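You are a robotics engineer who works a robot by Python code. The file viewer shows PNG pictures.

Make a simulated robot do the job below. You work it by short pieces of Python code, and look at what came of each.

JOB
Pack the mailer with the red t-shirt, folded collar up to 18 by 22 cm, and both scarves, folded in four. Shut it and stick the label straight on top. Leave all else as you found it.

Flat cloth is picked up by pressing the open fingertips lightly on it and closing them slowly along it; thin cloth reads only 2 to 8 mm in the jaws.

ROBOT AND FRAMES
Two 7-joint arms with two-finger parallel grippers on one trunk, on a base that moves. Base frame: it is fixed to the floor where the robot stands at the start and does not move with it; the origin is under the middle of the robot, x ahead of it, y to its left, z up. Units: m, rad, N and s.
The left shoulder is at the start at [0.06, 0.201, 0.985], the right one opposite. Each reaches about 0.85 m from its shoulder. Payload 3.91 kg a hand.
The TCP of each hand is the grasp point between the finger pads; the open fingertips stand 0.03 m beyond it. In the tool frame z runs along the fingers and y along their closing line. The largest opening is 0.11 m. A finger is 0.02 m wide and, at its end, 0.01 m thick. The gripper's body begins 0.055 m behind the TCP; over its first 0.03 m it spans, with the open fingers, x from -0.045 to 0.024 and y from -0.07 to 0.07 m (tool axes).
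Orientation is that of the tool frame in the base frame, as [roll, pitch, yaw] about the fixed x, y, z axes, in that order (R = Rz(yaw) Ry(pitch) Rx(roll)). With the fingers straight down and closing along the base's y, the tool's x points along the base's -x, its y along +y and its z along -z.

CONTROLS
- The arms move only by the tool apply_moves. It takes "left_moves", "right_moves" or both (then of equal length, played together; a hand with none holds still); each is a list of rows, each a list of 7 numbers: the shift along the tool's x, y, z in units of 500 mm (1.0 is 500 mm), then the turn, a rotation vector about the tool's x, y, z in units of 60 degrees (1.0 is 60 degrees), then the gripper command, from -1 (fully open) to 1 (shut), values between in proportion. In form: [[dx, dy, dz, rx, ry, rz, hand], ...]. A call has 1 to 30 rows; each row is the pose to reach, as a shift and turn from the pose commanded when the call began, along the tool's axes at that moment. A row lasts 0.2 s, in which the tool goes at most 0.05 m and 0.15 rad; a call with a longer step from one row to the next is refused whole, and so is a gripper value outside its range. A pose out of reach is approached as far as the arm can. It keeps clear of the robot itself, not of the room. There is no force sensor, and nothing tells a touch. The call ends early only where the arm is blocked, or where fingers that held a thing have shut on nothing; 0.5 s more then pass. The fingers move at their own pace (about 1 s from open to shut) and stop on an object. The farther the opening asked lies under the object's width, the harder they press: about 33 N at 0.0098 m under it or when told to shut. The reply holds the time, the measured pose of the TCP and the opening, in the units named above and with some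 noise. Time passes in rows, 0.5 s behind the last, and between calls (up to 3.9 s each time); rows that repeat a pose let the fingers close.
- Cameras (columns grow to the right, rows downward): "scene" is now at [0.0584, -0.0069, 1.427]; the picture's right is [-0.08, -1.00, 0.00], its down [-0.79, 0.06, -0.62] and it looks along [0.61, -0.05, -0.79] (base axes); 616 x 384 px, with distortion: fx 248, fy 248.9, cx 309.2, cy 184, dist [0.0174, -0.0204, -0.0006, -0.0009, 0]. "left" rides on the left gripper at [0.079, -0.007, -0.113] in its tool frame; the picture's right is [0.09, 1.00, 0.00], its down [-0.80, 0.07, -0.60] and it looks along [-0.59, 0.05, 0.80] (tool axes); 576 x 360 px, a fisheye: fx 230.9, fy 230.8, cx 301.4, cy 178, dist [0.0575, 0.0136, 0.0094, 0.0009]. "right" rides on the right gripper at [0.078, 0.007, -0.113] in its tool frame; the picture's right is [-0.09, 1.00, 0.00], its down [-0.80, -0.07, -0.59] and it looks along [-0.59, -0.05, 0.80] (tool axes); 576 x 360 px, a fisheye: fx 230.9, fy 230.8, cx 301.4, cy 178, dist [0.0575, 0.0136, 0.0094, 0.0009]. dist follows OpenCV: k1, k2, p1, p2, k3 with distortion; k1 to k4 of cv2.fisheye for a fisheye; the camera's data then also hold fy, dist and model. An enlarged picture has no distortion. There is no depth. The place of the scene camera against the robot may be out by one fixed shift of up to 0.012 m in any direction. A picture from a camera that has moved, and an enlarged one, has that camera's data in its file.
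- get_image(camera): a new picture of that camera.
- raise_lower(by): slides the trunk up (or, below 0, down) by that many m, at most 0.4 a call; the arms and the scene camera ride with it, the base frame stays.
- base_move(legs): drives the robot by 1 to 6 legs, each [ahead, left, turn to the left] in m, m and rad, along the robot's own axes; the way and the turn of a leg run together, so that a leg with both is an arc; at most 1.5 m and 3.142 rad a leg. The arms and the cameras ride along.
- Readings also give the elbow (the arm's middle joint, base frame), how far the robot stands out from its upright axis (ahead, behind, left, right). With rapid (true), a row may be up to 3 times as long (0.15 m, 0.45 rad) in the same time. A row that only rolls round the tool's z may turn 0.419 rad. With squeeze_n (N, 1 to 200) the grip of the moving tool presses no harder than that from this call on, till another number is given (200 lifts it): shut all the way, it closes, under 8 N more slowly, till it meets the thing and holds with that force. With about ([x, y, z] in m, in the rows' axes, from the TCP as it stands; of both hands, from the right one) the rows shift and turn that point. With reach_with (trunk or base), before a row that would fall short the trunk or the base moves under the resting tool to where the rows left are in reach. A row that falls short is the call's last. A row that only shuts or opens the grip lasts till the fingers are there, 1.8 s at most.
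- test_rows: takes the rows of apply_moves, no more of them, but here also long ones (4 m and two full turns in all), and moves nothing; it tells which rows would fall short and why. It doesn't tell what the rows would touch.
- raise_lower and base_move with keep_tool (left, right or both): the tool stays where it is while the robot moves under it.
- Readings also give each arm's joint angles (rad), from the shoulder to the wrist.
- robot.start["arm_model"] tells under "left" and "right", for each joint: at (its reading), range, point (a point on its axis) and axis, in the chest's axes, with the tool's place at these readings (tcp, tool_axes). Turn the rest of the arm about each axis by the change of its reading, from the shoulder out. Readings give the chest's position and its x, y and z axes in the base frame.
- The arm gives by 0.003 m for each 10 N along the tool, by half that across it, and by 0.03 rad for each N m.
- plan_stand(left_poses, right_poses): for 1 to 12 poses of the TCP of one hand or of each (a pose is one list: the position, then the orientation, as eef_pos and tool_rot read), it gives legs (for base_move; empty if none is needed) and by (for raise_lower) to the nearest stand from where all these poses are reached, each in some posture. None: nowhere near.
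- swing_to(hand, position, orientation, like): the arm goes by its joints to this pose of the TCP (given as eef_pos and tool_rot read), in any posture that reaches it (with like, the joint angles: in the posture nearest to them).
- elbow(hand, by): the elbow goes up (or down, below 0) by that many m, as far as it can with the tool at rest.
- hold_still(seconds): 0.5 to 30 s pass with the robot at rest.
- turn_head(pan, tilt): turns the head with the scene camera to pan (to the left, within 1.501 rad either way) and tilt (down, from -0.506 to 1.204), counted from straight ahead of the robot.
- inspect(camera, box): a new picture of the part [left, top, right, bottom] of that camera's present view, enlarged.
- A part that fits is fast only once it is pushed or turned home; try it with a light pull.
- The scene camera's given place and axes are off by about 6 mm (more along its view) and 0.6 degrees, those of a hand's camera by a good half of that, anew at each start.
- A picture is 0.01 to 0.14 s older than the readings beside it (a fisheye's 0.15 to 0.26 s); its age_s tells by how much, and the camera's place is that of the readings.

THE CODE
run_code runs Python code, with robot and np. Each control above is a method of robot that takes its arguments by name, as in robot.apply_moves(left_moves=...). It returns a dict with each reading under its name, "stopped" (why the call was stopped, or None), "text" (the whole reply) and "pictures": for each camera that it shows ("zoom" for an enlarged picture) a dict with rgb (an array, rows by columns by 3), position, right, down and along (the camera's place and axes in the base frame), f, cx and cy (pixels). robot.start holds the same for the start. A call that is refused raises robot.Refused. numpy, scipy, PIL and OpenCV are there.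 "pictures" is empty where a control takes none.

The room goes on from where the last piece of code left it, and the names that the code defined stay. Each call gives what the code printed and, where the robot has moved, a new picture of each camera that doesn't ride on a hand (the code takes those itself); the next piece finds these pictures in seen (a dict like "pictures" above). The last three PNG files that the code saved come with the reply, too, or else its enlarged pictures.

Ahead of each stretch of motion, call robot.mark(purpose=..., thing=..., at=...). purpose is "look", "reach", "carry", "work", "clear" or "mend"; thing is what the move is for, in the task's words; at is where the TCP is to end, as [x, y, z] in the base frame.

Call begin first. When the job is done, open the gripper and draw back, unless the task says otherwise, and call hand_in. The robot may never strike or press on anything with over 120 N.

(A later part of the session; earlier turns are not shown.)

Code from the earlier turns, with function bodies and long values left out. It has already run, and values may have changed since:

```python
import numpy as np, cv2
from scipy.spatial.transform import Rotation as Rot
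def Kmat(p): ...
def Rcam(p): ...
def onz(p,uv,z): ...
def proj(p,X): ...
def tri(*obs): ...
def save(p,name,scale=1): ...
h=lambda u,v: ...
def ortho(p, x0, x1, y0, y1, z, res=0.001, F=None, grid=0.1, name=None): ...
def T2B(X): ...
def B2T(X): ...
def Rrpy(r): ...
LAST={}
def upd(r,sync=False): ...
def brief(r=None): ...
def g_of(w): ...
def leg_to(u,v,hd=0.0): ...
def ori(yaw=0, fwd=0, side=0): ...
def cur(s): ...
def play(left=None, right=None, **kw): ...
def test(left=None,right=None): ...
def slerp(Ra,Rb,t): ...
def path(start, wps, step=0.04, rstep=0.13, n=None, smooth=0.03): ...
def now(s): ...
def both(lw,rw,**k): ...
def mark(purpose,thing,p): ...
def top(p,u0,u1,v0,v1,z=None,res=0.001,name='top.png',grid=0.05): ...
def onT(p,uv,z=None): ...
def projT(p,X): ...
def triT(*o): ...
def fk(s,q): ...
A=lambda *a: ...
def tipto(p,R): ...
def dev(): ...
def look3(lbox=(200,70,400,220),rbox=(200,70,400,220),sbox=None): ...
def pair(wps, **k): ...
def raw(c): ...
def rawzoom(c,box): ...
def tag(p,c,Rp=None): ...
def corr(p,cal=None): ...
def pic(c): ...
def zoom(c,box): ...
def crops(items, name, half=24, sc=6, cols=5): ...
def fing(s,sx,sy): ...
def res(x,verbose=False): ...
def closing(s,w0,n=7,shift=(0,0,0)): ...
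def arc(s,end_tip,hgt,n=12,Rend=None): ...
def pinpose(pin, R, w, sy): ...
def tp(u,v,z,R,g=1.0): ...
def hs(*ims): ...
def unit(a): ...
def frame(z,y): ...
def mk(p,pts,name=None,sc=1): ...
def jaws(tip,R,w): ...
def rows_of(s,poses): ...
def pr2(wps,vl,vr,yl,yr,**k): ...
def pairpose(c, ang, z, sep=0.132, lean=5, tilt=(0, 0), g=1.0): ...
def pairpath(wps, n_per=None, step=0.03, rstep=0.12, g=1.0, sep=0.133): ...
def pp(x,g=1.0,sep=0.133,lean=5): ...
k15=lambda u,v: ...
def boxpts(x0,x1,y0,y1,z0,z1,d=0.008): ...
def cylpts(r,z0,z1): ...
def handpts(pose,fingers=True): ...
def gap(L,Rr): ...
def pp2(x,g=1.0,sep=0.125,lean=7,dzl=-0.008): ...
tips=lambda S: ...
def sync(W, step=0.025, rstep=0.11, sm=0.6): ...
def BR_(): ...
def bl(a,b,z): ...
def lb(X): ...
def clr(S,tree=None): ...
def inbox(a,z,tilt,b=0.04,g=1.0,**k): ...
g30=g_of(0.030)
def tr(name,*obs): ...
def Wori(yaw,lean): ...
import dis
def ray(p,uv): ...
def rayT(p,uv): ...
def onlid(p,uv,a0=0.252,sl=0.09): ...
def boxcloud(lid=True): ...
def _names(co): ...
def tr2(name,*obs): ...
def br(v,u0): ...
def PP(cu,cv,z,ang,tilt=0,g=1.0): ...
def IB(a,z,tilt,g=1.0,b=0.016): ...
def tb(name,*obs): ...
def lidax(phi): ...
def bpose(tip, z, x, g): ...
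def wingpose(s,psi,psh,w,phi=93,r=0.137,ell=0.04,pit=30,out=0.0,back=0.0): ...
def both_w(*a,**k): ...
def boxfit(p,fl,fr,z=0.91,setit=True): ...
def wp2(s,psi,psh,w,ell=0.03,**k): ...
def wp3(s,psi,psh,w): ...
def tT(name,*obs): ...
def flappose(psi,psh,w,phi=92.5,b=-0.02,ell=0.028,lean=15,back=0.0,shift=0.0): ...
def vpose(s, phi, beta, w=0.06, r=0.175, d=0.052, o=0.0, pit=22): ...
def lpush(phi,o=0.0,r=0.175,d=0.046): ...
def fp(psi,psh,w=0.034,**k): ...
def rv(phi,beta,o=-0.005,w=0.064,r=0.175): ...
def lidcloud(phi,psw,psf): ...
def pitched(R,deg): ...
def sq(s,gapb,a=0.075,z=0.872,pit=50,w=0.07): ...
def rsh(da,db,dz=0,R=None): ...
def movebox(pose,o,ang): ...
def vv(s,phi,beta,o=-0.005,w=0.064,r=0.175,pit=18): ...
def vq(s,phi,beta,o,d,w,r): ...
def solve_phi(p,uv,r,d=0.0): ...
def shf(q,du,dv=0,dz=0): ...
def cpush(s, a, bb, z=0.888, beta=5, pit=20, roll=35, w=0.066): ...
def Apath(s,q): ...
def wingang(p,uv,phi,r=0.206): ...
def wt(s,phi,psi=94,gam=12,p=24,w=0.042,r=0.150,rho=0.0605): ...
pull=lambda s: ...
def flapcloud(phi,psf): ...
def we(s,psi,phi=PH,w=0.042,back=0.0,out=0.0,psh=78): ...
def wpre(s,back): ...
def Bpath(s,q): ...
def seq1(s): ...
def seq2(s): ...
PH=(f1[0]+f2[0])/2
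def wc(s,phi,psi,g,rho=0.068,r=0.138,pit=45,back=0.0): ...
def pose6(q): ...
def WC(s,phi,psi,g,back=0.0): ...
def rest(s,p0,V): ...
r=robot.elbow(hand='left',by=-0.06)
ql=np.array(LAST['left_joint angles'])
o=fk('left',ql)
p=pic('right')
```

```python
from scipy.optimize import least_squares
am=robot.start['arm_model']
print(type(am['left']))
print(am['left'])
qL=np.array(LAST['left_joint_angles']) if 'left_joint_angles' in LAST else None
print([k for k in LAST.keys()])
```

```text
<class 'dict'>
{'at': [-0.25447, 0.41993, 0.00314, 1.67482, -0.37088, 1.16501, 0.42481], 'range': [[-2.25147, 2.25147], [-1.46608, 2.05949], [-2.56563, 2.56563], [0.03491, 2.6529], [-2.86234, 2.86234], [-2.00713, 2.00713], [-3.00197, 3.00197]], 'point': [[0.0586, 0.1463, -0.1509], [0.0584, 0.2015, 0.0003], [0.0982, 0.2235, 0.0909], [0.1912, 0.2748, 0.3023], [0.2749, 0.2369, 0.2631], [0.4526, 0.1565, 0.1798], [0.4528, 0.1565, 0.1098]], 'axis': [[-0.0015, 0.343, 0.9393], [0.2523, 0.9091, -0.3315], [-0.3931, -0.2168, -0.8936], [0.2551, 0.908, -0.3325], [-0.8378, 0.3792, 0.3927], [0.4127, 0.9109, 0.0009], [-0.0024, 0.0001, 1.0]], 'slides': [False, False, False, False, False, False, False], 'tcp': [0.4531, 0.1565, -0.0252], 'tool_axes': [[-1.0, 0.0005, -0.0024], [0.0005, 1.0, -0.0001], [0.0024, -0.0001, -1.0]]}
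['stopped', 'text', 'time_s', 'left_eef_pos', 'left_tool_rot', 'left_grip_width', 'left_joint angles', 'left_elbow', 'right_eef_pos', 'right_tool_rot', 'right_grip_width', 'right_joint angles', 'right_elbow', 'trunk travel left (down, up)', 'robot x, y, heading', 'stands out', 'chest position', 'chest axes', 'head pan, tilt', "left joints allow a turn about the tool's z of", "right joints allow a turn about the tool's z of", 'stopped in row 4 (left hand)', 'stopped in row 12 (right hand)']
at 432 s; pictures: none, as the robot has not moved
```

```python
def qn(s): return np.array(LAST[s+'_joint angles'],float)
o=fk('left',qn('left')); print(o[0],np.array(o[2]).round(3))
RNG={s:np.array(am[s]['range']) for s in('left','right')}
print(RNG['right'])
def ik(s,pose,q0,el=None,wq=1e-3):
    lo,hi=RNG[s].T
    def f(q):
        p,R,J=fk(s,q)
        e=[(p-pose[0])*10,Rot.from_matrix(R@pose[1].T).as_rotvec(),wq*(q-q0)]
        return np.concatenate(e)
    r=least_squares(f,np.clip(q0,lo+1e-3,hi-1e-3),bounds=(lo,hi))
    p,R,J=fk(s,r.x)
    return r.x,np.linalg.norm(p-pose[0]),np.linalg.norm(Rot.from_matrix(R@pose[1].T).as_rotvec())
rng=np.random.default_rng(0)
for s in('left','right'):
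    pose=cur(s); sols=[]
    for i in range(80):
        lo,hi=RNG[s].T; q0=lo+(hi-lo)*rng.random(7)
        q,e,er=ik(s,pose,q0,wq=1e-4)
        if e<1e-3 and er<0.01: sols.append(q)
    sols.sort(key=lambda q:(np.sign(q[1]),np.sign(q[5]),q[0]))
    print(s,len(sols))
    for q in sols: print(q.round(2),'elb',np.array(fk(s,q)[2][3]).round(2))
```

```text
2.0595]
 [-2.5656  2.5656]
 [ 0.0349  2.6529]
 [-2.8623  2.8623]
 [-2.0071  2.0071]
 [-3.002   3.002 ]]
left 66
[-2.16 -0.48 -1.8   1.68  2.4  -0.72  3.  ] elb [0.09 0.18 1.22]
[ 2.14 -0.79  1.47  1.68 -1.79 -1.15  1.59] elb [ 0.13 -0.15  1.28]
[ 2.14 -0.83  1.44  1.68 -1.76 -1.19  1.59] elb [ 0.14 -0.16  1.27]
[ 2.25 -1.15  1.16  1.68 -1.46 -1.55  1.57] elb [ 0.2  -0.22  1.2 ]
[ 2.13 -0.73  1.52  1.68  1.28  1.09 -1.53] elb [ 0.12 -0.14  1.29]
[ 2.13 -0.74  1.51  1.68  1.3   1.1  -1.53] elb [ 0.13 -0.14  1.28]
[ 2.14 -0.57  1.68  1.68  1.1   0.93 -1.45] elb [ 0.1  -0.09  1.3 ]
[ 2.15 -0.86  1.41  1.68  1.41  1.23 -1.56] elb [ 0.14 -0.17  1.26]
[-1.01  0.74 -1.63  1.68 -1.85 -1.1   1.61] elb [ 0.12 -0.14  1.28]
[-1.    0.83 -1.71  1.68 -1.76 -1.19  1.59] elb [ 0.14 -0.16  1.27]
[-0.97  0.47 -1.33  1.68 -2.18 -0.83  1.76] elb [ 0.09 -0.06  1.31]
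[-0.96  0.45 -1.3   1.68 -2.21 -0.82  1.78] elb [ 0.09 -0.05  1.31]
[-0.82  0.33 -1.04  1.68 -2.43 -0.71  1.92] elb [ 0.08 -0.01  1.31]
[-0.69  1.46 -2.3   1.68 -1.1  -1.94  1.69] elb [ 0.26 -0.23  1.09]
[-0.64  1.52 -2.37  1.68 -1.01 -2.01  1.73] elb [ 0.28 -0.23  1.07]
[-0.46  0.23 -0.56  1.68 -2.71 -0.63  2.12] elb [0.07 0.04 1.3 ]
[-0.33  0.21 -0.39  1.68 -2.79 -0.61  2.18] elb [0.07 0.05 1.3 ]
[-0.19  0.2  -0.23  1.68 -2.86 -0.6   2.24] elb [0.07 0.06 1.3 ]
[-0.19  0.2  -0.23  1.68 -2.86 -0.6   2.24] elb [0.07 0.06 1.3 ]
[ 0.7   1.46  2.29  1.68  1.25 -1.78 -3.  ] elb [0.26 0.17 0.95]
[ 0.72  0.28  0.88  1.68  2.86 -0.6   2.67] elb [0.07 0.13 1.27]
[ 0.72  0.28  0.88  1.68  2.86 -0.6   2.67] elb [0.07 0.13 1.27]
[ 0.72  0.28  0.88  1.68  2.86 -0.6   2.67] elb [0.07 0.13 1.27]
[ 0.72  0.29  0.88  1.68  2.86 -0.6   2.67] elb [0.07 0.13 1.27]
[ 0.72  0.29  0.88  1.68  2.86 -0.6   2.67] elb [0.07 0.13 1.27]
[ 0.72  0.29  0.89  1.68  2.86 -0.61  2.67] elb [0.07 0.13 1.27]
[ 0.73  0.29  0.9   1.68  2.85 -0.61  2.68] elb [0.07 0.13 1.27]
[ 0.77  0.3   0.95  1.68  2.81 -0.61  2.71] elb [0.08 0.13 1.26]
[ 0.78  0.31  0.97  1.68  2.8  -0.61  2.72] elb [0.08 0.13 1.26]
[ 0.82  1.29  2.11  1.68  1.45 -1.56 -2.95] elb [0.22 0.21 0.99]
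[ 0.88  0.37  1.13  1.68  2.64 -0.64  2.83] elb [0.08 0.15 1.25]
[ 0.95  0.44  1.28  1.68  2.48 -0.69  2.95] elb [0.09 0.17 1.23]
[ 0.97  0.47  1.33  1.68  2.42 -0.71  2.99] elb [0.09 0.18 1.22]
[ 0.98  0.48  1.34  1.68  2.4  -0.72  3.  ] elb [0.09 0.18 1.22]
[ 0.98  0.48  1.34  1.68  2.4  -0.72  3.  ] elb [0.09 0.18 1.22]
[ 1.    0.85  1.72  1.68  1.89 -1.06 -3.  ] elb [0.14 0.23 1.12]
[-1.01  0.63 -1.52  1.68  1.17  0.99 -1.49] elb [ 0.11 -0.11  1.3 ]
[-1.01  0.58 -1.46  1.68  1.11  0.93 -1.46] elb [ 0.1  -0.09  1.3 ]
[-0.99  0.86 -1.73  1.68  1.41  1.22 -1.56] elb [ 0.14 -0.17  1.26]
[-0.7   0.28 -0.86  1.68  0.6   0.67 -1.14] elb [0.08 0.01 1.31]
[-0.7   0.28 -0.86  1.68  0.6   0.67 -1.14] elb [0.07 0.01 1.31]
[-0.59  0.25 -0.71  1.68  0.51  0.65 -1.07] elb [0.07 0.03 1.31]
[-0.39  0.22 -0.46  1.68  0.38  0.62 -0.98] elb [0.07 0.04 1.3 ]
[-0.23  0.21 -0.27  1.68  0.3   0.61 -0.92] elb [0.07 0.06 1.3 ]
[-0.2   0.2  -0.24  1.68  0.28  0.6  -0.91] elb [0.07 0.06 1.3 ]
[-0.16  0.2  -0.19  1.68  0.26  0.6  -0.89] elb [0.07 0.06 1.3 ]
[-0.05  0.2  -0.06  1.68  0.21  0.6  -0.85] elb [0.07 0.07 1.3 ]
[ 0.    0.2  -0.    1.68  0.18  0.59 -0.83] elb [0.07 0.07 1.29]
[ 0.1   0.2   0.12  1.68  0.14  0.59 -0.79] elb [0.07 0.08 1.29]
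[ 0.17  0.2   0.19  1.68  0.1   0.59 -0.77] elb [0.07 0.08 1.29]
[ 0.22  0.21  0.26  1.68  0.07  0.59 -0.75] elb [0.07 0.08 1.29]
[ 0.22  0.21  0.26  1.68  0.07  0.59 -0.75] elb [0.07 0.08 1.29]
[ 0.4   0.22  0.47  1.68 -0.03  0.59 -0.67] elb [0.07 0.1  1.28]
[ 0.41  0.22  0.48  1.68 -0.03  0.59 -0.66] elb [0.07 0.1  1.28]
[ 0.41  0.22  0.49  1.68 -0.04  0.59 -0.66] elb [0.07 0.1  1.28]
[ 0.55  0.24  0.66  1.68 -0.13  0.59 -0.59] elb [0.07 0.11 1.28]
[ 0.7   0.28  0.86  1.68 -0.26  0.6  -0.49] elb [0.07 0.12 1.27]
[ 0.73  0.29  0.89  1.68 -0.29  0.61 -0.47] elb [0.07 0.13 1.27]
[ 0.75  0.29  0.92  1.68 -0.31  0.61 -0.45] elb [0.08 0.13 1.26]
[ 0.76  0.3   0.94  1.68 -0.33  0.61 -0.44] elb [0.08 0.13 1.26]
[ 0.76  0.3   0.95  1.68 -0.33  0.61 -0.43] elb [0.08 0.13 1.26]
[ 0.88  1.19  2.01  1.68 -1.59  1.44  0.2 ] elb [0.2  0.23 1.02]
[ 0.94  0.42  1.24  1.68 -0.62  0.68 -0.22] elb [0.08 0.17 1.24]
[ 1.01  0.79  1.68  1.68 -1.19  1.    0.12] elb [0.13 0.23 1.14]
[ 1.01  0.6   1.48  1.68 -0.93  0.81 -0.02] elb [0.1  0.2  1.19]
[ 1.02  0.61  1.5   1.68 -0.95  0.82 -0.01] elb [0.1  0.21 1.19]
right 52
[-2.22 -1.09 -1.21  1.7   1.61 -1.33 -2.88] elb [ 0.19 -0.72  1.05]
[-2.2  -0.41 -1.89  1.7   2.48 -0.66  3.  ] elb [ 0.08 -0.65  1.24]
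[-2.19 -1.02 -1.26  1.7   1.67 -1.26 -2.89] elb [ 0.17 -0.73  1.07]
[-2.12 -0.76 -1.48  1.7   1.95 -0.97 -2.97] elb [ 0.13 -0.72  1.15]
[ 2.23 -1.16  1.15  1.7  -1.45 -1.53  1.6 ] elb [ 0.19 -0.26  1.19]
[-2.25 -1.15 -1.15  1.7  -1.59  1.41  0.26] elb [ 0.2  -0.72  1.03]
[ 2.13 -0.91  1.36  1.7   1.45  1.24 -1.54] elb [ 0.15 -0.31  1.26]
[ 2.25 -0.34  2.03  1.7   0.72  0.68 -1.19] elb [ 0.08 -0.47  1.31]
[-1.05  0.65 -1.56  1.7  -1.95 -0.97  1.68] elb [ 0.11 -0.37  1.3 ]
[-1.05  0.62 -1.53  1.7  -1.98 -0.94  1.69] elb [ 0.1  -0.38  1.3 ]
[-1.02  0.49 -1.38  1.7  -2.16 -0.81  1.78] elb [ 0.09 -0.42  1.31]
[-0.92  1.16 -1.99  1.7  -1.46 -1.53  1.6 ] elb [ 0.19 -0.26  1.2 ]
[-0.5   0.22 -0.58  1.7  -2.75 -0.59  2.19] elb [ 0.07 -0.53  1.31]
[-0.44  0.21 -0.5   1.7  -2.79 -0.59  2.22] elb [ 0.07 -0.53  1.3 ]
[-0.31  0.2  -0.34  1.7  -2.86 -0.58  2.28] elb [ 0.07 -0.54  1.3 ]
[-0.31  0.2  -0.34  1.7  -2.86 -0.58  2.28] elb [ 0.07 -0.54  1.3 ]
[-0.31  0.2  -0.34  1.7  -2.86 -0.58  2.28] elb [ 0.07 -0.54  1.3 ]
[-0.31  0.2  -0.34  1.7  -2.86 -0.58  2.28] elb [ 0.07 -0.54  1.3 ]
[ 0.68  0.26  0.83  1.7   2.86 -0.58  2.71] elb [ 0.07 -0.61  1.27]
[ 0.68  0.26  0.83  1.7   2.86 -0.58  2.71] elb [ 0.07 -0.61  1.27]
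[ 0.68  0.26  0.83  1.7   2.86 -0.58  2.71] elb [ 0.07 -0.61  1.27]
[ 0.68  0.26  0.83  1.7   2.86 -0.58  2.71] elb [ 0.07 -0.61  1.27]
[ 0.68  0.26  0.83  1.7   2.86 -0.58  2.71] elb [ 0.07 -0.61  1.27]
[ 0.68  0.26  0.83  1.7   2.86 -0.58  2.71] elb [ 0.07 -0.61  1.27]
[ 0.95  0.41  1.25  1.7   2.48 -0.66  3.  ] elb [ 0.08 -0.65  1.24]
[ 0.95  1.03  1.88  1.7   1.67 -1.26 -2.89] elb [ 0.18 -0.73  1.07]
[ 1.01  0.79  1.69  1.7   1.9  -1.01 -2.95] elb [ 0.13 -0.72  1.14]
[-0.78  0.28 -0.94  1.7   0.59  0.64 -1.1 ] elb [ 0.07 -0.5   1.31]
[-0.59  0.23 -0.69  1.7   0.44  0.6  -0.99] elb [ 0.07 -0.52  1.31]
[-0.57  0.23 -0.66  1.7   0.43  0.6  -0.98] elb [ 0.07 -0.52  1.31]
[-0.57  0.23 -0.66  1.7   0.43  0.6  -0.98] elb [ 0.07 -0.52  1.31]
[-0.46  0.21 -0.53  1.7   0.36  0.59 -0.93] elb [ 0.07 -0.53  1.31]
[-0.38  0.2  -0.43  1.7   0.32  0.58 -0.89] elb [ 0.07 -0.54  1.3 ]
[-0.13  0.19 -0.13  1.7   0.19  0.57 -0.8 ] elb [ 0.07 -0.55  1.3 ]
[-0.1   0.19 -0.1   1.7   0.18  0.57 -0.78] elb [ 0.07 -0.56  1.3 ]
[-0.06  0.19 -0.05  1.7   0.16  0.56 -0.77] elb [ 0.07 -0.56  1.3 ]
[-0.04  0.19 -0.03  1.7   0.15  0.56 -0.76] elb [ 0.07 -0.56  1.3 ]
[-0.03  0.19 -0.02  1.7   0.14  0.56 -0.76] elb [ 0.07 -0.56  1.3 ]
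[ 0.03  0.19  0.05  1.7   0.12  0.56 -0.74] elb [ 0.07 -0.56  1.3 ]
[ 0.17  0.19  0.21  1.7   0.05  0.56 -0.68] elb [ 0.07 -0.57  1.29]
[ 0.27  0.19  0.33  1.7  -0.    0.56 -0.64] elb [ 0.07 -0.58  1.29]
[ 0.32  0.2   0.39  1.7  -0.03  0.56 -0.62] elb [ 0.07 -0.58  1.29]
[ 0.38  0.2   0.46  1.7  -0.07  0.56 -0.59] elb [ 0.07 -0.58  1.29]
[ 0.5   0.22  0.6   1.7  -0.14  0.56 -0.54] elb [ 0.07 -0.59  1.28]
[ 0.68  0.25  0.83  1.7  -0.28  0.58 -0.43] elb [ 0.07 -0.61  1.27]
[ 0.71  0.27  0.88  1.7  -0.31  0.58 -0.4 ] elb [ 0.07 -0.61  1.27]
[ 0.83  1.28  2.1   1.7  -1.71  1.56  0.25] elb [ 0.23 -0.7   0.99]
[ 0.86  0.33  1.09  1.7  -0.49  0.61 -0.26] elb [ 0.08 -0.63  1.26]
[ 0.94  1.04  1.9   1.7  -1.49  1.28  0.25] elb [ 0.18 -0.73  1.06]
[ 0.98  0.46  1.35  1.7  -0.78  0.7  -0.06] elb [ 0.09 -0.67  1.22]
[ 1.01  0.83  1.72  1.7  -1.27  1.05  0.2 ] elb [ 0.14 -0.72  1.13]
[ 1.02  0.71  1.62  1.7  -1.14  0.92  0.15] elb [ 0.12 -0.71  1.16]
at 432 s; pictures: none, as the robot has not moved
```

```python
tree=lidcloud(PH,59,73)
def simswing(s,qa,qb,g,n=21,pr=True):
    S=[];E=[]
    for t in np.linspace(0,1,n):
        q=qa+(qb-qa)*t; p,R,J=fk(s,q); S.append((p,R,g)); E.append(J[3])
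    if pr:
        for (p,R,_),e,c in list(zip(S,E,clr(S,tree)))[::2]: print('  ',p.round(3),R[:,2].round(2),'elb',np.round(e,2),c)
    return S
for s,sg in(('left',1),('right',-1)):
    for q0 in([0.98,0.5,1.35,1.69,-0.78,0.7,-0.06],):
        qb,e,er=ik(s,cur(s),np.array(q0),wq=1e-2)
        print(s,qb.round(2),e,er)
        simswing(s,qn(s),qb,g30)
```

```text
left [ 0.99  0.5   1.37  1.68 -0.78  0.74 -0.11] 3.367255318038882e-07 1.2778846890577755e-05
   [ 0.493 -0.034  1.066] [ 0.63 -0.36 -0.69] elb [ 0.15 -0.18  1.26] 0.022
   [ 0.466 -0.035  1.086] [ 0.58 -0.36 -0.73] elb [ 0.11 -0.16  1.29] 0.038
   [ 0.442 -0.031  1.099] [ 0.55 -0.35 -0.76] elb [ 0.07 -0.12  1.31] 0.061
   [ 0.424 -0.022  1.107] [ 0.52 -0.34 -0.79] elb [ 0.04 -0.08  1.32] 0.082
   [ 0.412 -0.01   1.11 ] [ 0.5  -0.32 -0.8 ] elb [ 0.02 -0.04  1.32] 0.099
   [0.408 0.002 1.108] [ 0.49 -0.31 -0.81] elb [0.   0.01 1.32] 0.109
   [0.413 0.01  1.102] [ 0.5  -0.29 -0.81] elb [0.   0.05 1.31] 0.109
   [0.426 0.014 1.094] [ 0.52 -0.29 -0.8 ] elb [0.01 0.1  1.29] 0.099
   [0.446 0.009 1.085] [ 0.55 -0.3  -0.78] elb [0.03 0.13 1.27] 0.079
   [ 0.471 -0.007  1.075] [ 0.59 -0.32 -0.74] elb [0.06 0.16 1.24] 0.05
   [ 0.497 -0.034  1.065] [ 0.63 -0.36 -0.69] elb [0.09 0.19 1.22] 0.019
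right [ 0.99  0.47  1.35  1.7  -0.79  0.71 -0.06] 1.3520650425504398e-07 3.0742750310500805e-06
   [ 0.492 -0.453  1.066] [ 0.64  0.34 -0.69] elb [ 0.08 -0.45  1.31] 0.023
   [ 0.477 -0.454  1.089] [ 0.64  0.34 -0.69] elb [ 0.05 -0.47  1.32] 0.031
   [ 0.465 -0.458  1.106] [ 0.64  0.34 -0.69] elb [ 0.03 -0.5   1.32] 0.042
   [ 0.455 -0.464  1.117] [ 0.65  0.34 -0.68] elb [ 0.02 -0.52  1.31] 0.052
   [ 0.449 -0.471  1.123] [ 0.65  0.34 -0.68] elb [ 0.01 -0.55  1.31] 0.061
   [ 0.448 -0.477  1.123] [ 0.65  0.33 -0.68] elb [ 0.01 -0.58  1.3 ] 0.067
   [ 0.451 -0.481  1.119] [ 0.65  0.33 -0.68] elb [ 0.01 -0.6   1.28] 0.065
   [ 0.458 -0.482  1.11 ] [ 0.65  0.33 -0.68] elb [ 0.02 -0.62  1.27] 0.059
   [ 0.468 -0.478  1.098] [ 0.65  0.34 -0.69] elb [ 0.04 -0.64  1.26] 0.05
   [ 0.481 -0.468  1.082] [ 0.64  0.34 -0.69] elb [ 0.06 -0.66  1.24] 0.036
   [ 0.495 -0.452  1.065] [ 0.64  0.34 -0.69] elb [ 0.09 -0.67  1.22] 0.021
at 432 s; pictures: none, as the robot has not moved
```

```python
LIKE={}
for s,sg in(('left',1),('right',-1)):
    qb,e,er=ik(s,cur(s),np.array([1.01,0.72,1.62,1.69,-1.12,0.93,0.1]),wq=1e-2); LIKE[s]=qb
    print(s,qb.round(2),e,er)
    simswing(s,qn(s),qb,g30)
    q=qb
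    for phi,psi in((85,59),(85,70),(85,80),(85,91.5),(75,91.5),(65,91.5),(55,91.5),(43,91.5)):
        q,e,er=ik(s,WC(sg,phi,psi,1),q,wq=1e-2); J=fk(s,q)[2]
        print('   ',phi,psi,q.round(2),round(e,4),'elb',np.round(J[3],2),'wr',np.round(J[5],2))
```

```text
left [ 1.02  0.73  1.62  1.68 -1.11  0.94  0.08] 1.3370358423057268e-07 5.048849060770957e-06
   [ 0.493 -0.034  1.066] [ 0.63 -0.36 -0.69] elb [ 0.15 -0.18  1.26] 0.022
   [ 0.46  -0.04   1.081] [ 0.55 -0.39 -0.74] elb [ 0.11 -0.15  1.29] 0.041
   [ 0.43  -0.039  1.091] [ 0.48 -0.4  -0.78] elb [ 0.07 -0.11  1.31] 0.069
   [ 0.406 -0.032  1.095] [ 0.41 -0.4  -0.82] elb [ 0.04 -0.06  1.32] 0.095
   [ 0.391 -0.021  1.096] [ 0.37 -0.38 -0.85] elb [ 0.01 -0.01  1.32] 0.114
   [ 0.386 -0.008  1.092] [ 0.36 -0.35 -0.86] elb [0.   0.04 1.31] 0.124
   [0.393 0.002 1.086] [ 0.38 -0.33 -0.87] elb [0.01 0.1  1.29] 0.124
   [0.409 0.007 1.08 ] [ 0.42 -0.31 -0.85] elb [0.02 0.14 1.27] 0.113
   [0.434 0.004 1.073] [ 0.48 -0.31 -0.82] elb [0.05 0.18 1.23] 0.09
   [ 0.465 -0.009  1.068] [ 0.55 -0.32 -0.77] elb [0.08 0.21 1.2 ] 0.056
   [ 0.497 -0.034  1.065] [ 0.63 -0.36 -0.69] elb [0.12 0.22 1.15] 0.019
    85 59 [ 0.8   0.77  1.49  1.55 -1.19  0.95  0.15] 0.0 elb [0.17 0.2  1.15] wr [0.41 0.01 1.21]
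    85 70 [ 0.73  0.67  1.39  1.63 -1.32  0.92  0.51] 0.0 elb [0.16 0.18 1.18] wr [ 0.39 -0.03  1.21]
    85 80 [ 0.62  0.62  1.3   1.67 -1.43  0.97  0.82] 0.0 elb [0.16 0.16 1.2 ] wr [ 0.38 -0.07  1.21]
    85 91.5 [ 0.45  0.63  1.2   1.66 -1.54  1.1   1.11] 0.0 elb [0.18 0.13 1.21] wr [ 0.37 -0.11  1.21]
    75 91.5 [ 0.54  0.58  1.23  1.91 -1.83  1.01  1.43] 0.0 elb [0.16 0.14 1.22] wr [ 0.33 -0.11  1.16]
    65 91.5 [ 0.6   0.64  1.23  2.12 -2.21  1.09  1.74] 0.0 elb [0.17 0.16 1.2 ] wr [ 0.29 -0.11  1.1 ]
    55 91.5 [ 0.6   0.77  1.15  2.28 -2.6   1.29  1.95] 0.0 elb [0.2  0.16 1.17] wr [ 0.26 -0.11  1.04]
    43 91.5 [-0.28  0.67 -0.03  2.35 -2.86  1.44  2.79] 0.0001 elb [ 0.2  -0.01  1.25] wr [ 0.24 -0.12  0.96]
right [ 1.02  0.7   1.61  1.7  -1.13  0.92  0.15] 2.435087069931628e-07 1.0795282186954363e-05
   [ 0.492 -0.453  1.066] [ 0.64  0.34 -0.69] elb [ 0.08 -0.45  1.31] 0.023
   [ 0.472 -0.449  1.089] [ 0.62  0.37 -0.69] elb [ 0.05 -0.48  1.32] 0.032
   [ 0.454 -0.449  1.106] [ 0.6   0.38 -0.7 ] elb [ 0.03 -0.51  1.32] 0.045
   [ 0.44  -0.454  1.116] [ 0.59  0.39 -0.71] elb [ 0.01 -0.54  1.31] 0.058
   [ 0.432 -0.462  1.121] [ 0.59  0.39 -0.71] elb [ 0.   -0.58  1.3 ] 0.069
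   [ 0.43  -0.469  1.12 ] [ 0.58  0.38 -0.72] elb [ 0.   -0.61  1.28] 0.076
   [ 0.433 -0.476  1.115] [ 0.59  0.37 -0.72] elb [ 0.01 -0.64  1.26] 0.077
   [ 0.443 -0.479  1.106] [ 0.59  0.37 -0.72] elb [ 0.03 -0.67  1.24] 0.072
   [ 0.457 -0.477  1.094] [ 0.6   0.36 -0.71] elb [ 0.06 -0.69  1.21] 0.061
   [ 0.475 -0.468  1.08 ] [ 0.62  0.35 -0.7 ] elb [ 0.09 -0.7   1.19] 0.042
   [ 0.495 -0.452  1.065] [ 0.64  0.34 -0.69] elb [ 0.12 -0.71  1.16] 0.021
    85 59 [ 0.81  0.76  1.49  1.55 -1.19  0.95  0.15] 0.0 elb [ 0.17 -0.69  1.15] wr [ 0.41 -0.5   1.21]
    85 70 [ 0.74  0.67  1.39  1.64 -1.31  0.92  0.5 ] 0.0 elb [ 0.16 -0.67  1.18] wr [ 0.39 -0.46  1.21]
    85 80 [ 0.62  0.62  1.3   1.67 -1.43  0.96  0.81] 0.0 elb [ 0.17 -0.65  1.2 ] wr [ 0.38 -0.42  1.21]
    85 91.5 [ 0.45  0.62  1.2   1.66 -1.54  1.1   1.11] 0.0 elb [ 0.18 -0.62  1.21] wr [ 0.38 -0.38  1.21]
    75 91.5 [ 0.55  0.58  1.23  1.92 -1.83  1.01  1.43] 0.0 elb [ 0.16 -0.63  1.22] wr [ 0.33 -0.38  1.16]
    65 91.5 [ 0.61  0.63  1.24  2.13 -2.21  1.09  1.74] 0.0 elb [ 0.17 -0.65  1.2 ] wr [ 0.29 -0.38  1.1 ]
    55 91.5 [ 0.61  0.77  1.16  2.28 -2.6   1.29  1.95] 0.0 elb [ 0.2  -0.66  1.17] wr [ 0.26 -0.38  1.04]
    43 91.5 [-0.3   0.66 -0.06  2.36 -2.86  1.43  2.81] 0.0001 elb [ 0.2  -0.48  1.25] wr [ 0.24 -0.38  0.96]
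at 432 s; pictures: none, as the robot has not moved
```

```python
LK2={}
for s,sg in(('left',1),('right',-1)):
    tgt=WC(sg,PH,63,g30,0.06)
    qb,e,er=ik(s,tgt,np.array([1.0,0.85,1.72,1.69,1.85,-1.06,-2.85]),wq=1e-2); LK2[s]=qb
    print(s,qb.round(2),e,er)
    simswing(s,qn(s),qb,g30)
    q=qb
    for phi,psi in((85,60),(85,70),(85,80),(85,91.5),(75,91.5),(65,91.5),(55,91.5),(43,91.5)):
        q,e,er=ik(s,WC(sg,phi,psi,1),q,wq=1e-2); J=fk(s,q)[2]
        print('   ',phi,psi,q.round(2),round(e,4),'elb',np.round(J[3],2),'wr',np.round(J[5],2))
```

```text
left [ 1.03  0.81  1.74  1.77  1.82 -1.05 -2.81] 5.533947385069858e-07 1.774907768516335e-05
   [ 0.493 -0.034  1.066] [ 0.63 -0.36 -0.69] elb [ 0.15 -0.18  1.26] 0.022
   [ 0.508 -0.031  1.123] [ 0.78 -0.34 -0.52] elb [ 0.1  -0.15  1.29] 0.002
   [ 0.515 -0.02   1.172] [ 0.88 -0.31 -0.35] elb [ 0.07 -0.1   1.31] 0.039
   [ 0.516 -0.005  1.209] [ 0.94 -0.25 -0.21] elb [ 0.03 -0.05  1.32] 0.077
   [0.515 0.014 1.23 ] [ 0.97 -0.18 -0.13] elb [0.01 0.   1.32] 0.103
   [0.514 0.03  1.233] [ 0.99 -0.12 -0.12] elb [0.   0.06 1.31] 0.119
   [0.514 0.039 1.218] [ 0.98 -0.08 -0.17] elb [0.01 0.11 1.28] 0.117
   [0.514 0.037 1.189] [ 0.96 -0.08 -0.27] elb [0.02 0.16 1.25] 0.093
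   [0.511 0.022 1.15 ] [ 0.91 -0.12 -0.41] elb [0.05 0.2  1.22] 0.057
   [ 0.501 -0.005  1.107] [ 0.81 -0.21 -0.55] elb [0.09 0.22 1.18] 0.021
   [ 0.481 -0.041  1.063] [ 0.66 -0.3  -0.69] elb [0.13 0.23 1.13] 0.026
    85 60 [ 0.8   0.88  1.62  1.56  1.79 -1.08 -2.91] 0.0 elb [0.18 0.21 1.12] wr [0.4  0.   1.21]
    85 70 [ 0.75  0.81  1.55  1.63  1.67 -1.07 -2.6 ] 0.0 elb [0.18 0.19 1.14] wr [ 0.39 -0.03  1.21]
    85 80 [ 0.66  0.76  1.47  1.67  1.57 -1.12 -2.31] 0.0 elb [0.19 0.17 1.16] wr [ 0.38 -0.07  1.21]
    85 91.5 [ 0.5   0.75  1.37  1.66  1.48 -1.24 -2.03] 0.0 elb [0.2  0.15 1.18] wr [ 0.37 -0.11  1.21]
    75 91.5 [ 0.61  0.73  1.4   1.91  1.23 -1.18 -1.77] 0.0 elb [0.19 0.16 1.17] wr [ 0.33 -0.11  1.16]
    65 91.5 [ 0.66  0.79  1.38  2.12  0.89 -1.23 -1.51] 0.0 elb [0.19 0.18 1.16] wr [ 0.29 -0.11  1.1 ]
    55 91.5 [ 0.67  0.9   1.28  2.28  0.52 -1.37 -1.32] 0.0 elb [0.21 0.18 1.12] wr [ 0.26 -0.11  1.04]
    43 91.5 [ 0.64  1.09  1.04  2.35  0.04 -1.58 -1.2 ] 0.0 elb [0.24 0.18 1.07] wr [ 0.24 -0.11  0.96]
right [ 1.03  0.81  1.75  1.77  1.82 -1.05 -2.81] 5.785156345810808e-07 1.7614522978392608e-05
   [ 0.492 -0.453  1.066] [ 0.64  0.34 -0.69] elb [ 0.08 -0.45  1.31] 0.023
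   [ 0.506 -0.45   1.129] [ 0.79  0.35 -0.5 ] elb [ 0.05 -0.48  1.32] 0.01
   [ 0.511 -0.458  1.183] [ 0.89  0.33 -0.31] elb [ 0.02 -0.52  1.31] 0.043
   [ 0.51  -0.474  1.224] [ 0.95  0.27 -0.17] elb [ 0.01 -0.55  1.3 ] 0.07
   [ 0.508 -0.495  1.246] [ 0.98  0.2  -0.08] elb [ 0.   -0.59  1.29] 0.101
   [ 0.507 -0.516  1.248] [ 0.99  0.13 -0.07] elb [ 0.   -0.63  1.27] 0.122
   [ 0.509 -0.528  1.232] [ 0.99  0.08 -0.13] elb [ 0.02 -0.66  1.25] 0.125
   [ 0.51  -0.529  1.2  ] [ 0.97  0.08 -0.24] elb [ 0.04 -0.69  1.22] 0.104
   [ 0.509 -0.515  1.158] [ 0.92  0.12 -0.38] elb [ 0.06 -0.71  1.19] 0.066
   [ 0.501 -0.488  1.11 ] [ 0.81  0.2  -0.54] elb [ 0.09 -0.72  1.16] 0.025
   [ 0.482 -0.449  1.063] [ 0.66  0.31 -0.69] elb [ 0.13 -0.72  1.13] 0.027
    85 60 [ 0.81  0.88  1.62  1.56  1.79 -1.08 -2.92] 0.0 elb [ 0.19 -0.7   1.12] wr [ 0.41 -0.49  1.21]
    85 70 [ 0.76  0.81  1.56  1.64  1.68 -1.07 -2.61] 0.0 elb [ 0.18 -0.69  1.14] wr [ 0.39 -0.46  1.21]
    85 80 [ 0.67  0.76  1.48  1.67  1.57 -1.12 -2.32] 0.0 elb [ 0.19 -0.67  1.16] wr [ 0.38 -0.42  1.21]
    85 91.5 [ 0.51  0.75  1.38  1.66  1.48 -1.24 -2.03] 0.0 elb [ 0.21 -0.64  1.18] wr [ 0.38 -0.38  1.21]
    75 91.5 [ 0.62  0.73  1.41  1.92  1.23 -1.17 -1.77] 0.0 elb [ 0.19 -0.66  1.17] wr [ 0.33 -0.38  1.16]
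    65 91.5 [ 0.67  0.79  1.39  2.13  0.89 -1.23 -1.51] 0.0 elb [ 0.19 -0.67  1.16] wr [ 0.29 -0.38  1.1 ]
    55 91.5 [ 0.67  0.9   1.28  2.28  0.52 -1.37 -1.33] 0.0 elb [ 0.21 -0.67  1.12] wr [ 0.26 -0.38  1.04]
    43 91.5 [ 0.65  1.09  1.05  2.36  0.04 -1.58 -1.2 ] 0.0 elb [ 0.24 -0.67  1.07] wr [ 0.24 -0.38  0.96]
at 432 s; pictures: none, as the robot has not moved
```

```python
RET={s:WC(sg,PH,59,g30,0.105) for s,sg in(('left',1),('right',-1))}
L,Rr=sync([(RET['left'],RET['right'])],step=0.03)
t=test(L,Rr)
for s,sg in(('left',1),('right',-1)):
    qa,e,er=ik(s,RET[s],qn(s),wq=1e-2); print(s,qa.round(2),e)
    tgt=WC(sg,PH,62,g30,0.075)
    qb,e,er=ik(s,tgt,np.array([1.0,0.85,1.72,1.69,1.85,-1.06,-2.85]),wq=1e-2); LK2[s]=qb
    print(s,qb.round(2),e,er)
    simswing(s,qa,qb,g30)
```

```text
every row is in reach
left [ 2.08 -0.86  1.25  1.83  1.41  1.3  -1.67] 1.1687833087218046e-06
left [ 1.09  0.82  1.8   1.8   1.84 -1.05 -2.85] 9.068057421438944e-07 1.6901102026172978e-05
   [ 0.448 -0.009  1.061] [ 0.64 -0.34 -0.69] elb [ 0.13 -0.18  1.27] 0.07
   [ 0.469 -0.004  1.1  ] [ 0.77 -0.33 -0.55] elb [ 0.09 -0.14  1.3 ] 0.047
   [0.485 0.004 1.136] [ 0.87 -0.29 -0.4 ] elb [ 0.05 -0.09  1.31] 0.04
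   [0.495 0.014 1.164] [ 0.93 -0.24 -0.29] elb [ 0.03 -0.04  1.32] 0.057
   [0.501 0.025 1.181] [ 0.96 -0.18 -0.22] elb [0.01 0.01 1.32] 0.077
   [0.505 0.034 1.185] [ 0.97 -0.13 -0.2 ] elb [0.   0.07 1.3 ] 0.087
   [0.507 0.037 1.176] [ 0.97 -0.1  -0.24] elb [0.01 0.12 1.28] 0.085
   [0.506 0.033 1.156] [ 0.94 -0.1  -0.33] elb [0.02 0.16 1.25] 0.07
   [0.5   0.019 1.128] [ 0.89 -0.14 -0.44] elb [0.05 0.2  1.21] 0.048
   [ 0.489 -0.004  1.095] [ 0.79 -0.22 -0.57] elb [0.08 0.23 1.17] 0.029
   [ 0.469 -0.032  1.062] [ 0.65 -0.31 -0.69] elb [0.12 0.24 1.13] 0.04
right [ 1.96 -0.24  1.68  1.83  0.72  0.71 -1.3 ] 5.266700405703517e-06
right [ 1.1   0.82  1.8   1.8   1.84 -1.06 -2.85] 9.528492650146167e-07 1.7131005157132763e-05
   [ 0.449 -0.482  1.061] [ 0.63  0.35 -0.69] elb [ 0.04 -0.49  1.32] 0.072
   [ 0.472 -0.476  1.107] [ 0.78  0.36 -0.52] elb [ 0.02 -0.52  1.31] 0.042
   [ 0.487 -0.479  1.149] [ 0.87  0.34 -0.35] elb [ 0.01 -0.55  1.3 ] 0.041
   [ 0.496 -0.49   1.181] [ 0.93  0.29 -0.22] elb [ 0.   -0.59  1.29] 0.063
   [ 0.502 -0.504  1.199] [ 0.96  0.22 -0.15] elb [ 0.   -0.62  1.28] 0.085
   [ 0.505 -0.517  1.202] [ 0.98  0.16 -0.14] elb [ 0.01 -0.65  1.26] 0.096
   [ 0.508 -0.525  1.189] [ 0.98  0.11 -0.19] elb [ 0.02 -0.67  1.23] 0.094
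   [ 0.507 -0.523  1.165] [ 0.95  0.11 -0.29] elb [ 0.04 -0.7   1.21] 0.078
   [ 0.503 -0.511  1.133] [ 0.9   0.14 -0.42] elb [ 0.06 -0.71  1.18] 0.054
   [ 0.491 -0.489  1.097] [ 0.8   0.22 -0.56] elb [ 0.09 -0.73  1.15] 0.031
   [ 0.47  -0.459  1.062] [ 0.65  0.32 -0.69] elb [ 0.12 -0.73  1.13] 0.042
at 432 s; pictures: scene
```

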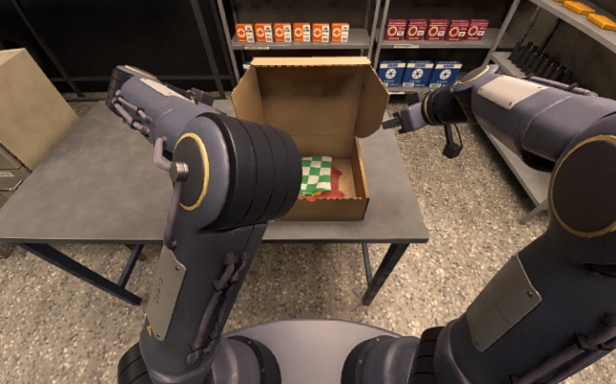

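```python
mark('mend','mailer lid wings (arm posture)',RET['left'][0])
r=play(L,Rr); brief()
TG={s:WC(sg,PH,62,g30,0.075) for s,sg in(('left',1),('right',-1))}
p6=pose6(TG['left'])
mark('mend','mailer lid wings (arm posture)',TG['left'][0])
try:
    r=robot.swing_to(hand='left',position=p6[:3],orientation=p6[3:],like=[float(x) for x in LK2['left']]); upd(r,True); print(r['text'][:400]); brief()
except robot.Refused as e: print('refused',e)
dev()
```

```text
t 433.6 stopped None
left T [ 0.4467 -0.0094  1.0606] w 0.0314 z [ 0.64 -0.34 -0.69] y [0.51 0.86 0.04] elb [ 0.12 -0.18  1.27] q [ 2.06 -0.84  1.24  1.84  1.4   1.29 -1.67]
right T [ 0.4477 -0.4815  1.0613] w 0.0305 z [ 0.64  0.34 -0.69] y [-0.51  0.86 -0.05] elb [ 0.03 -0.49  1.32] q [ 1.92 -0.22  1.66  1.84  0.68  0.69 -1.26]
base T [-0.0551 -0.246 ] head 0.003 chest z 0.983
time_s: 437.4
left_eef_pos: [0.4411, 0.1624, 1.0622]
left_tool_rot: [3.086, 0.806, 3.037]
left_grip_width: 0.0314
left_joint angles: [1.094, 0.812, 1.799, 1.799, 1.847, -1.052, -2.843]
left_elbow: [0.007, 0.267, 1.127]
right_eef_pos: [0.6049, -0.2564, 1.0615]
right_tool_rot: [-3.072, 0.805, -2.133]
right_grip_width: 0.0305
right_joint angles: [1.918, -0.222, 1.663, 1.838, 0.679, 0.693, -1.262]
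rig
t 437.4 stopped None
left T [ 0.469  -0.0316  1.0622] w 0.0314 z [ 0.65 -0.31 -0.69] y [0.47 0.88 0.04] elb [0.12 0.24 1.13] q [ 1.09  0.81  1.8   1.8   1.85 -1.05 -2.84]
right T [ 0.4478 -0.4808  1.0615] w 0.0305 z [ 0.64  0.34 -0.69] y [-0.51  0.86 -0.05] elb [ 0.03 -0.49  1.32] q [ 1.92 -0.22  1.66  1.84  0.68  0.69 -1.26]
base T [-0.0551 -0.246 ] head 0.003 chest z 0.9831
left meas-cmd mm [0. 0. 0.] tip z 1.0415 w 0.0314
right meas-cmd mm [0. 0. 0.] tip z 1.0408 w 0.0305
at 437 s; pictures: scene
```

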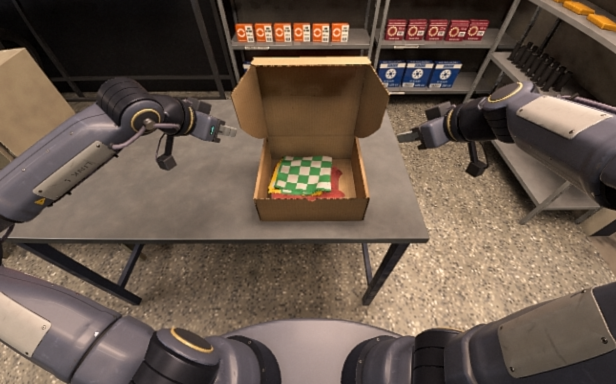

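```python
p6=pose6(TG['right'])
mark('mend','mailer lid wings (arm posture)',TG['right'][0])
try:
    r=robot.swing_to(hand='right',position=p6[:3],orientation=p6[3:],like=[float(x) for x in LK2['right']]); upd(r,True); brief()
except robot.Refused as e: print('refused',e)
dev()
print(cur('left')[2],cur('right')[2],now('left')[2],now('right')[2],g30)
p=pic('scene'); save(p,'s.png',2)
p=pic('left'); save(p,'l.png',2)
p=pic('right'); save(p,'r.png',2)
```

```text
t 441.0 stopped None
left T [ 0.4692 -0.0317  1.0624] w 0.0314 z [ 0.65 -0.31 -0.69] y [0.46 0.89 0.04] elb [0.11 0.24 1.13] q [ 1.09  0.81  1.8   1.8   1.85 -1.05 -2.84]
right T [ 0.4707 -0.459   1.062 ] w 0.0305 z [ 0.65  0.31 -0.69] y [-0.47  0.88 -0.04] elb [ 0.12 -0.73  1.13] q [ 1.1   0.81  1.8   1.8   1.85 -1.05 -2.84]
base T [-0.0552 -0.246 ] head 0.003 chest z 0.9823
left meas-cmd mm [0. 0. 0.] tip z 1.0417 w 0.0314
right meas-cmd mm [0. 0. 0.] tip z 1.0413 w 0.0305
Traceback (most recent call last):
  File "code200", line 7, in <module>
    print(cur('left')[2],cur('right')[2],now('left')[2],now('right')[2],g30)
          ~~~~~~~~~~~^^^
IndexError: tuple index out of range
at 441 s; pictures: scene
```

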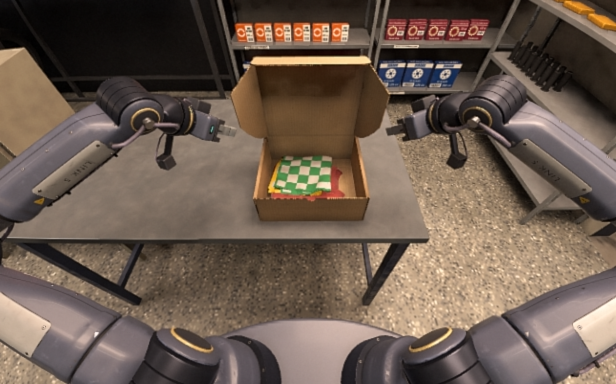

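```python
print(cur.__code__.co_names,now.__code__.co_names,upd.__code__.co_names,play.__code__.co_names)
for s in('left','right'):
    q=now(s); print(s,((q[0]-TG[s][0])*1000).round(1),Rot.from_matrix(q[1].T@TG[s][1]).as_rotvec().round(4),q[2],g30)
W=[(WC(1,PH,58,g30,0.04),WC(-1,PH,60,g30,0.04)),(WC(1,PH,57.5,g30),WC(-1,PH,59.5,g30))]
Li,Ri=sync(W,step=0.022)
print(len(Li),clr(Li,tree),clr(Ri,tree))
W2=W+[(WC(1,PH,ps,1),WC(-1,PH,ps,1)) for ps in(68,76,84,91.5)]+[(WC(1,f,91.5,1),WC(-1,f,91.5,1)) for f in(78,70,62,55,49,43)]
L,Rr=sync(W2,step=0.04,rstep=0.13); print(len(L)); t=test(L,Rr)
p=pic('left'); save(p,'l.png',2)
p=pic('right'); save(p,'r.png',2)
```

```text
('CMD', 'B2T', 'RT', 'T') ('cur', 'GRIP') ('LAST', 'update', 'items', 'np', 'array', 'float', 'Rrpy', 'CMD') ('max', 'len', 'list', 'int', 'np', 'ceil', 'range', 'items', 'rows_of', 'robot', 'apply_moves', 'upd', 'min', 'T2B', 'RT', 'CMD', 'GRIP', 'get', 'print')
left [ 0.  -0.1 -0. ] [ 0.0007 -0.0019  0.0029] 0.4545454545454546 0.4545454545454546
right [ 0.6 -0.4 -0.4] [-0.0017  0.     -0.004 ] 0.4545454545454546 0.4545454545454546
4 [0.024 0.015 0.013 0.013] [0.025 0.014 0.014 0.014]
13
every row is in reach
at 441 s; pictures: scene, l.png, r.png
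```

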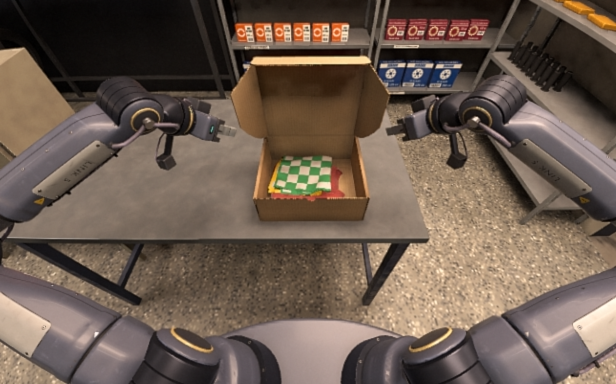

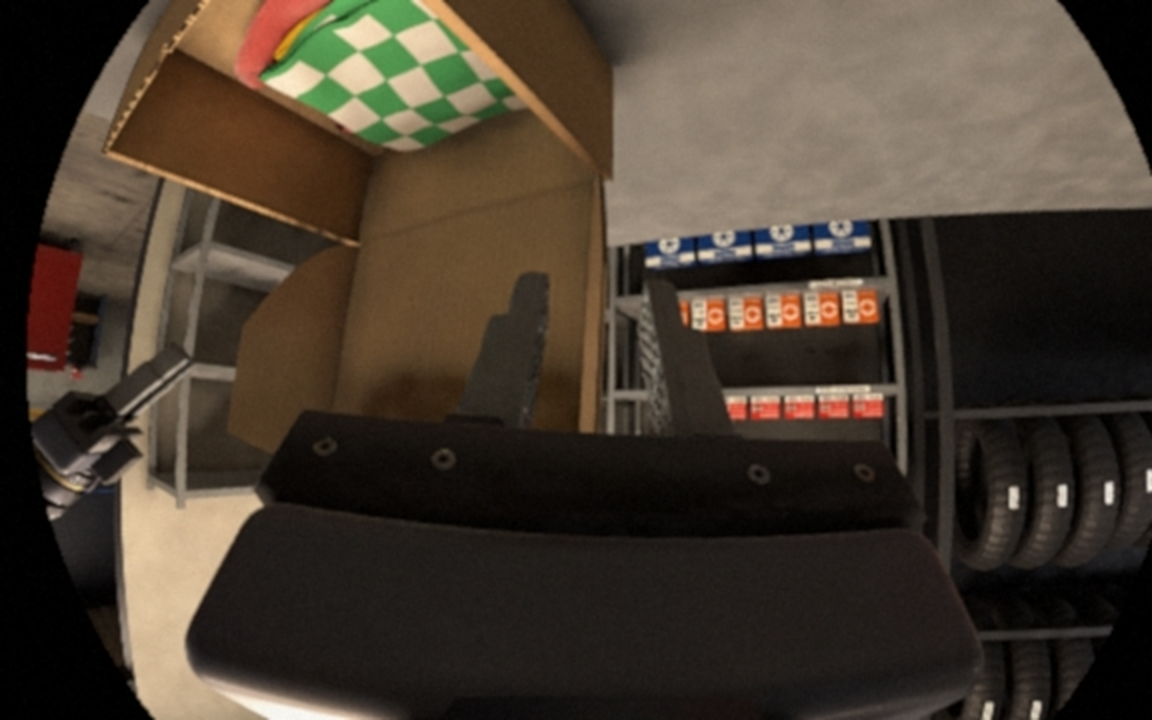

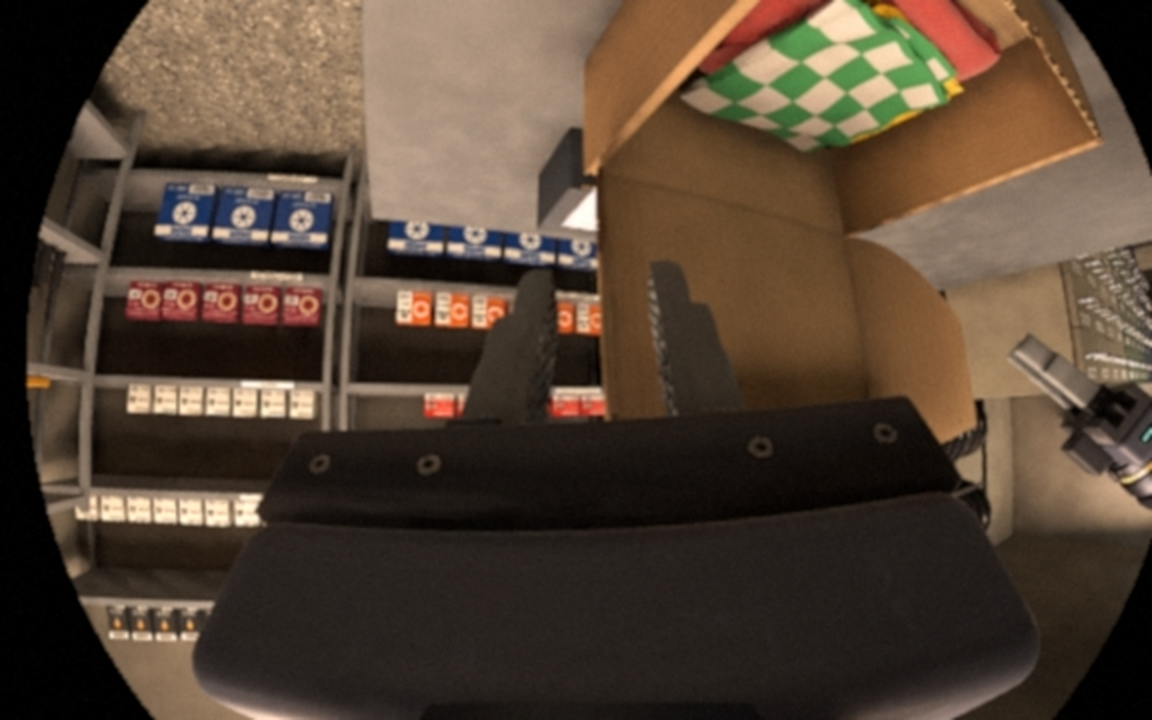

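```python
gC=0.98
mark('reach','mailer lid wings',Li[-1][0])
cl=lambda q,g:(q[0],q[1],g)
r=play(Li+[cl(Li[-1],gC)]*2,Ri+[cl(Ri[-1],gC)]*2,squeeze_n=10); brief(); dev()
p=pic('scene'); save(p,'s.png',2)
p=pic('left'); save(p,'l.png',2)
p=pic('right'); save(p,'r.png',2)
```

```text
t 445.0 stopped None
left T [ 0.5381 -0.0598  1.0684] w 0.0028 z [ 0.63 -0.36 -0.69] y [0.53 0.85 0.05] elb [0.18 0.21 1.12] q [ 0.82  0.88  1.63  1.54  1.83 -1.08 -2.99]
right T [ 0.5378 -0.4267  1.0683] w 0.0028 z [ 0.64  0.34 -0.69] y [-0.51  0.86 -0.04] elb [ 0.18 -0.7   1.12] q [ 0.82  0.87  1.62  1.56  1.81 -1.08 -2.93]
base T [-0.0551 -0.246 ] head 0.003 chest z 0.9822
left meas-cmd mm [-0.6  0.8  0. ] tip z 1.0477 w 0.0028
right meas-cmd mm [-0.1 -0.   0.1] tip z 1.0475 w 0.0028
at 445 s; pictures: scene, s.png, l.png, r.png
```

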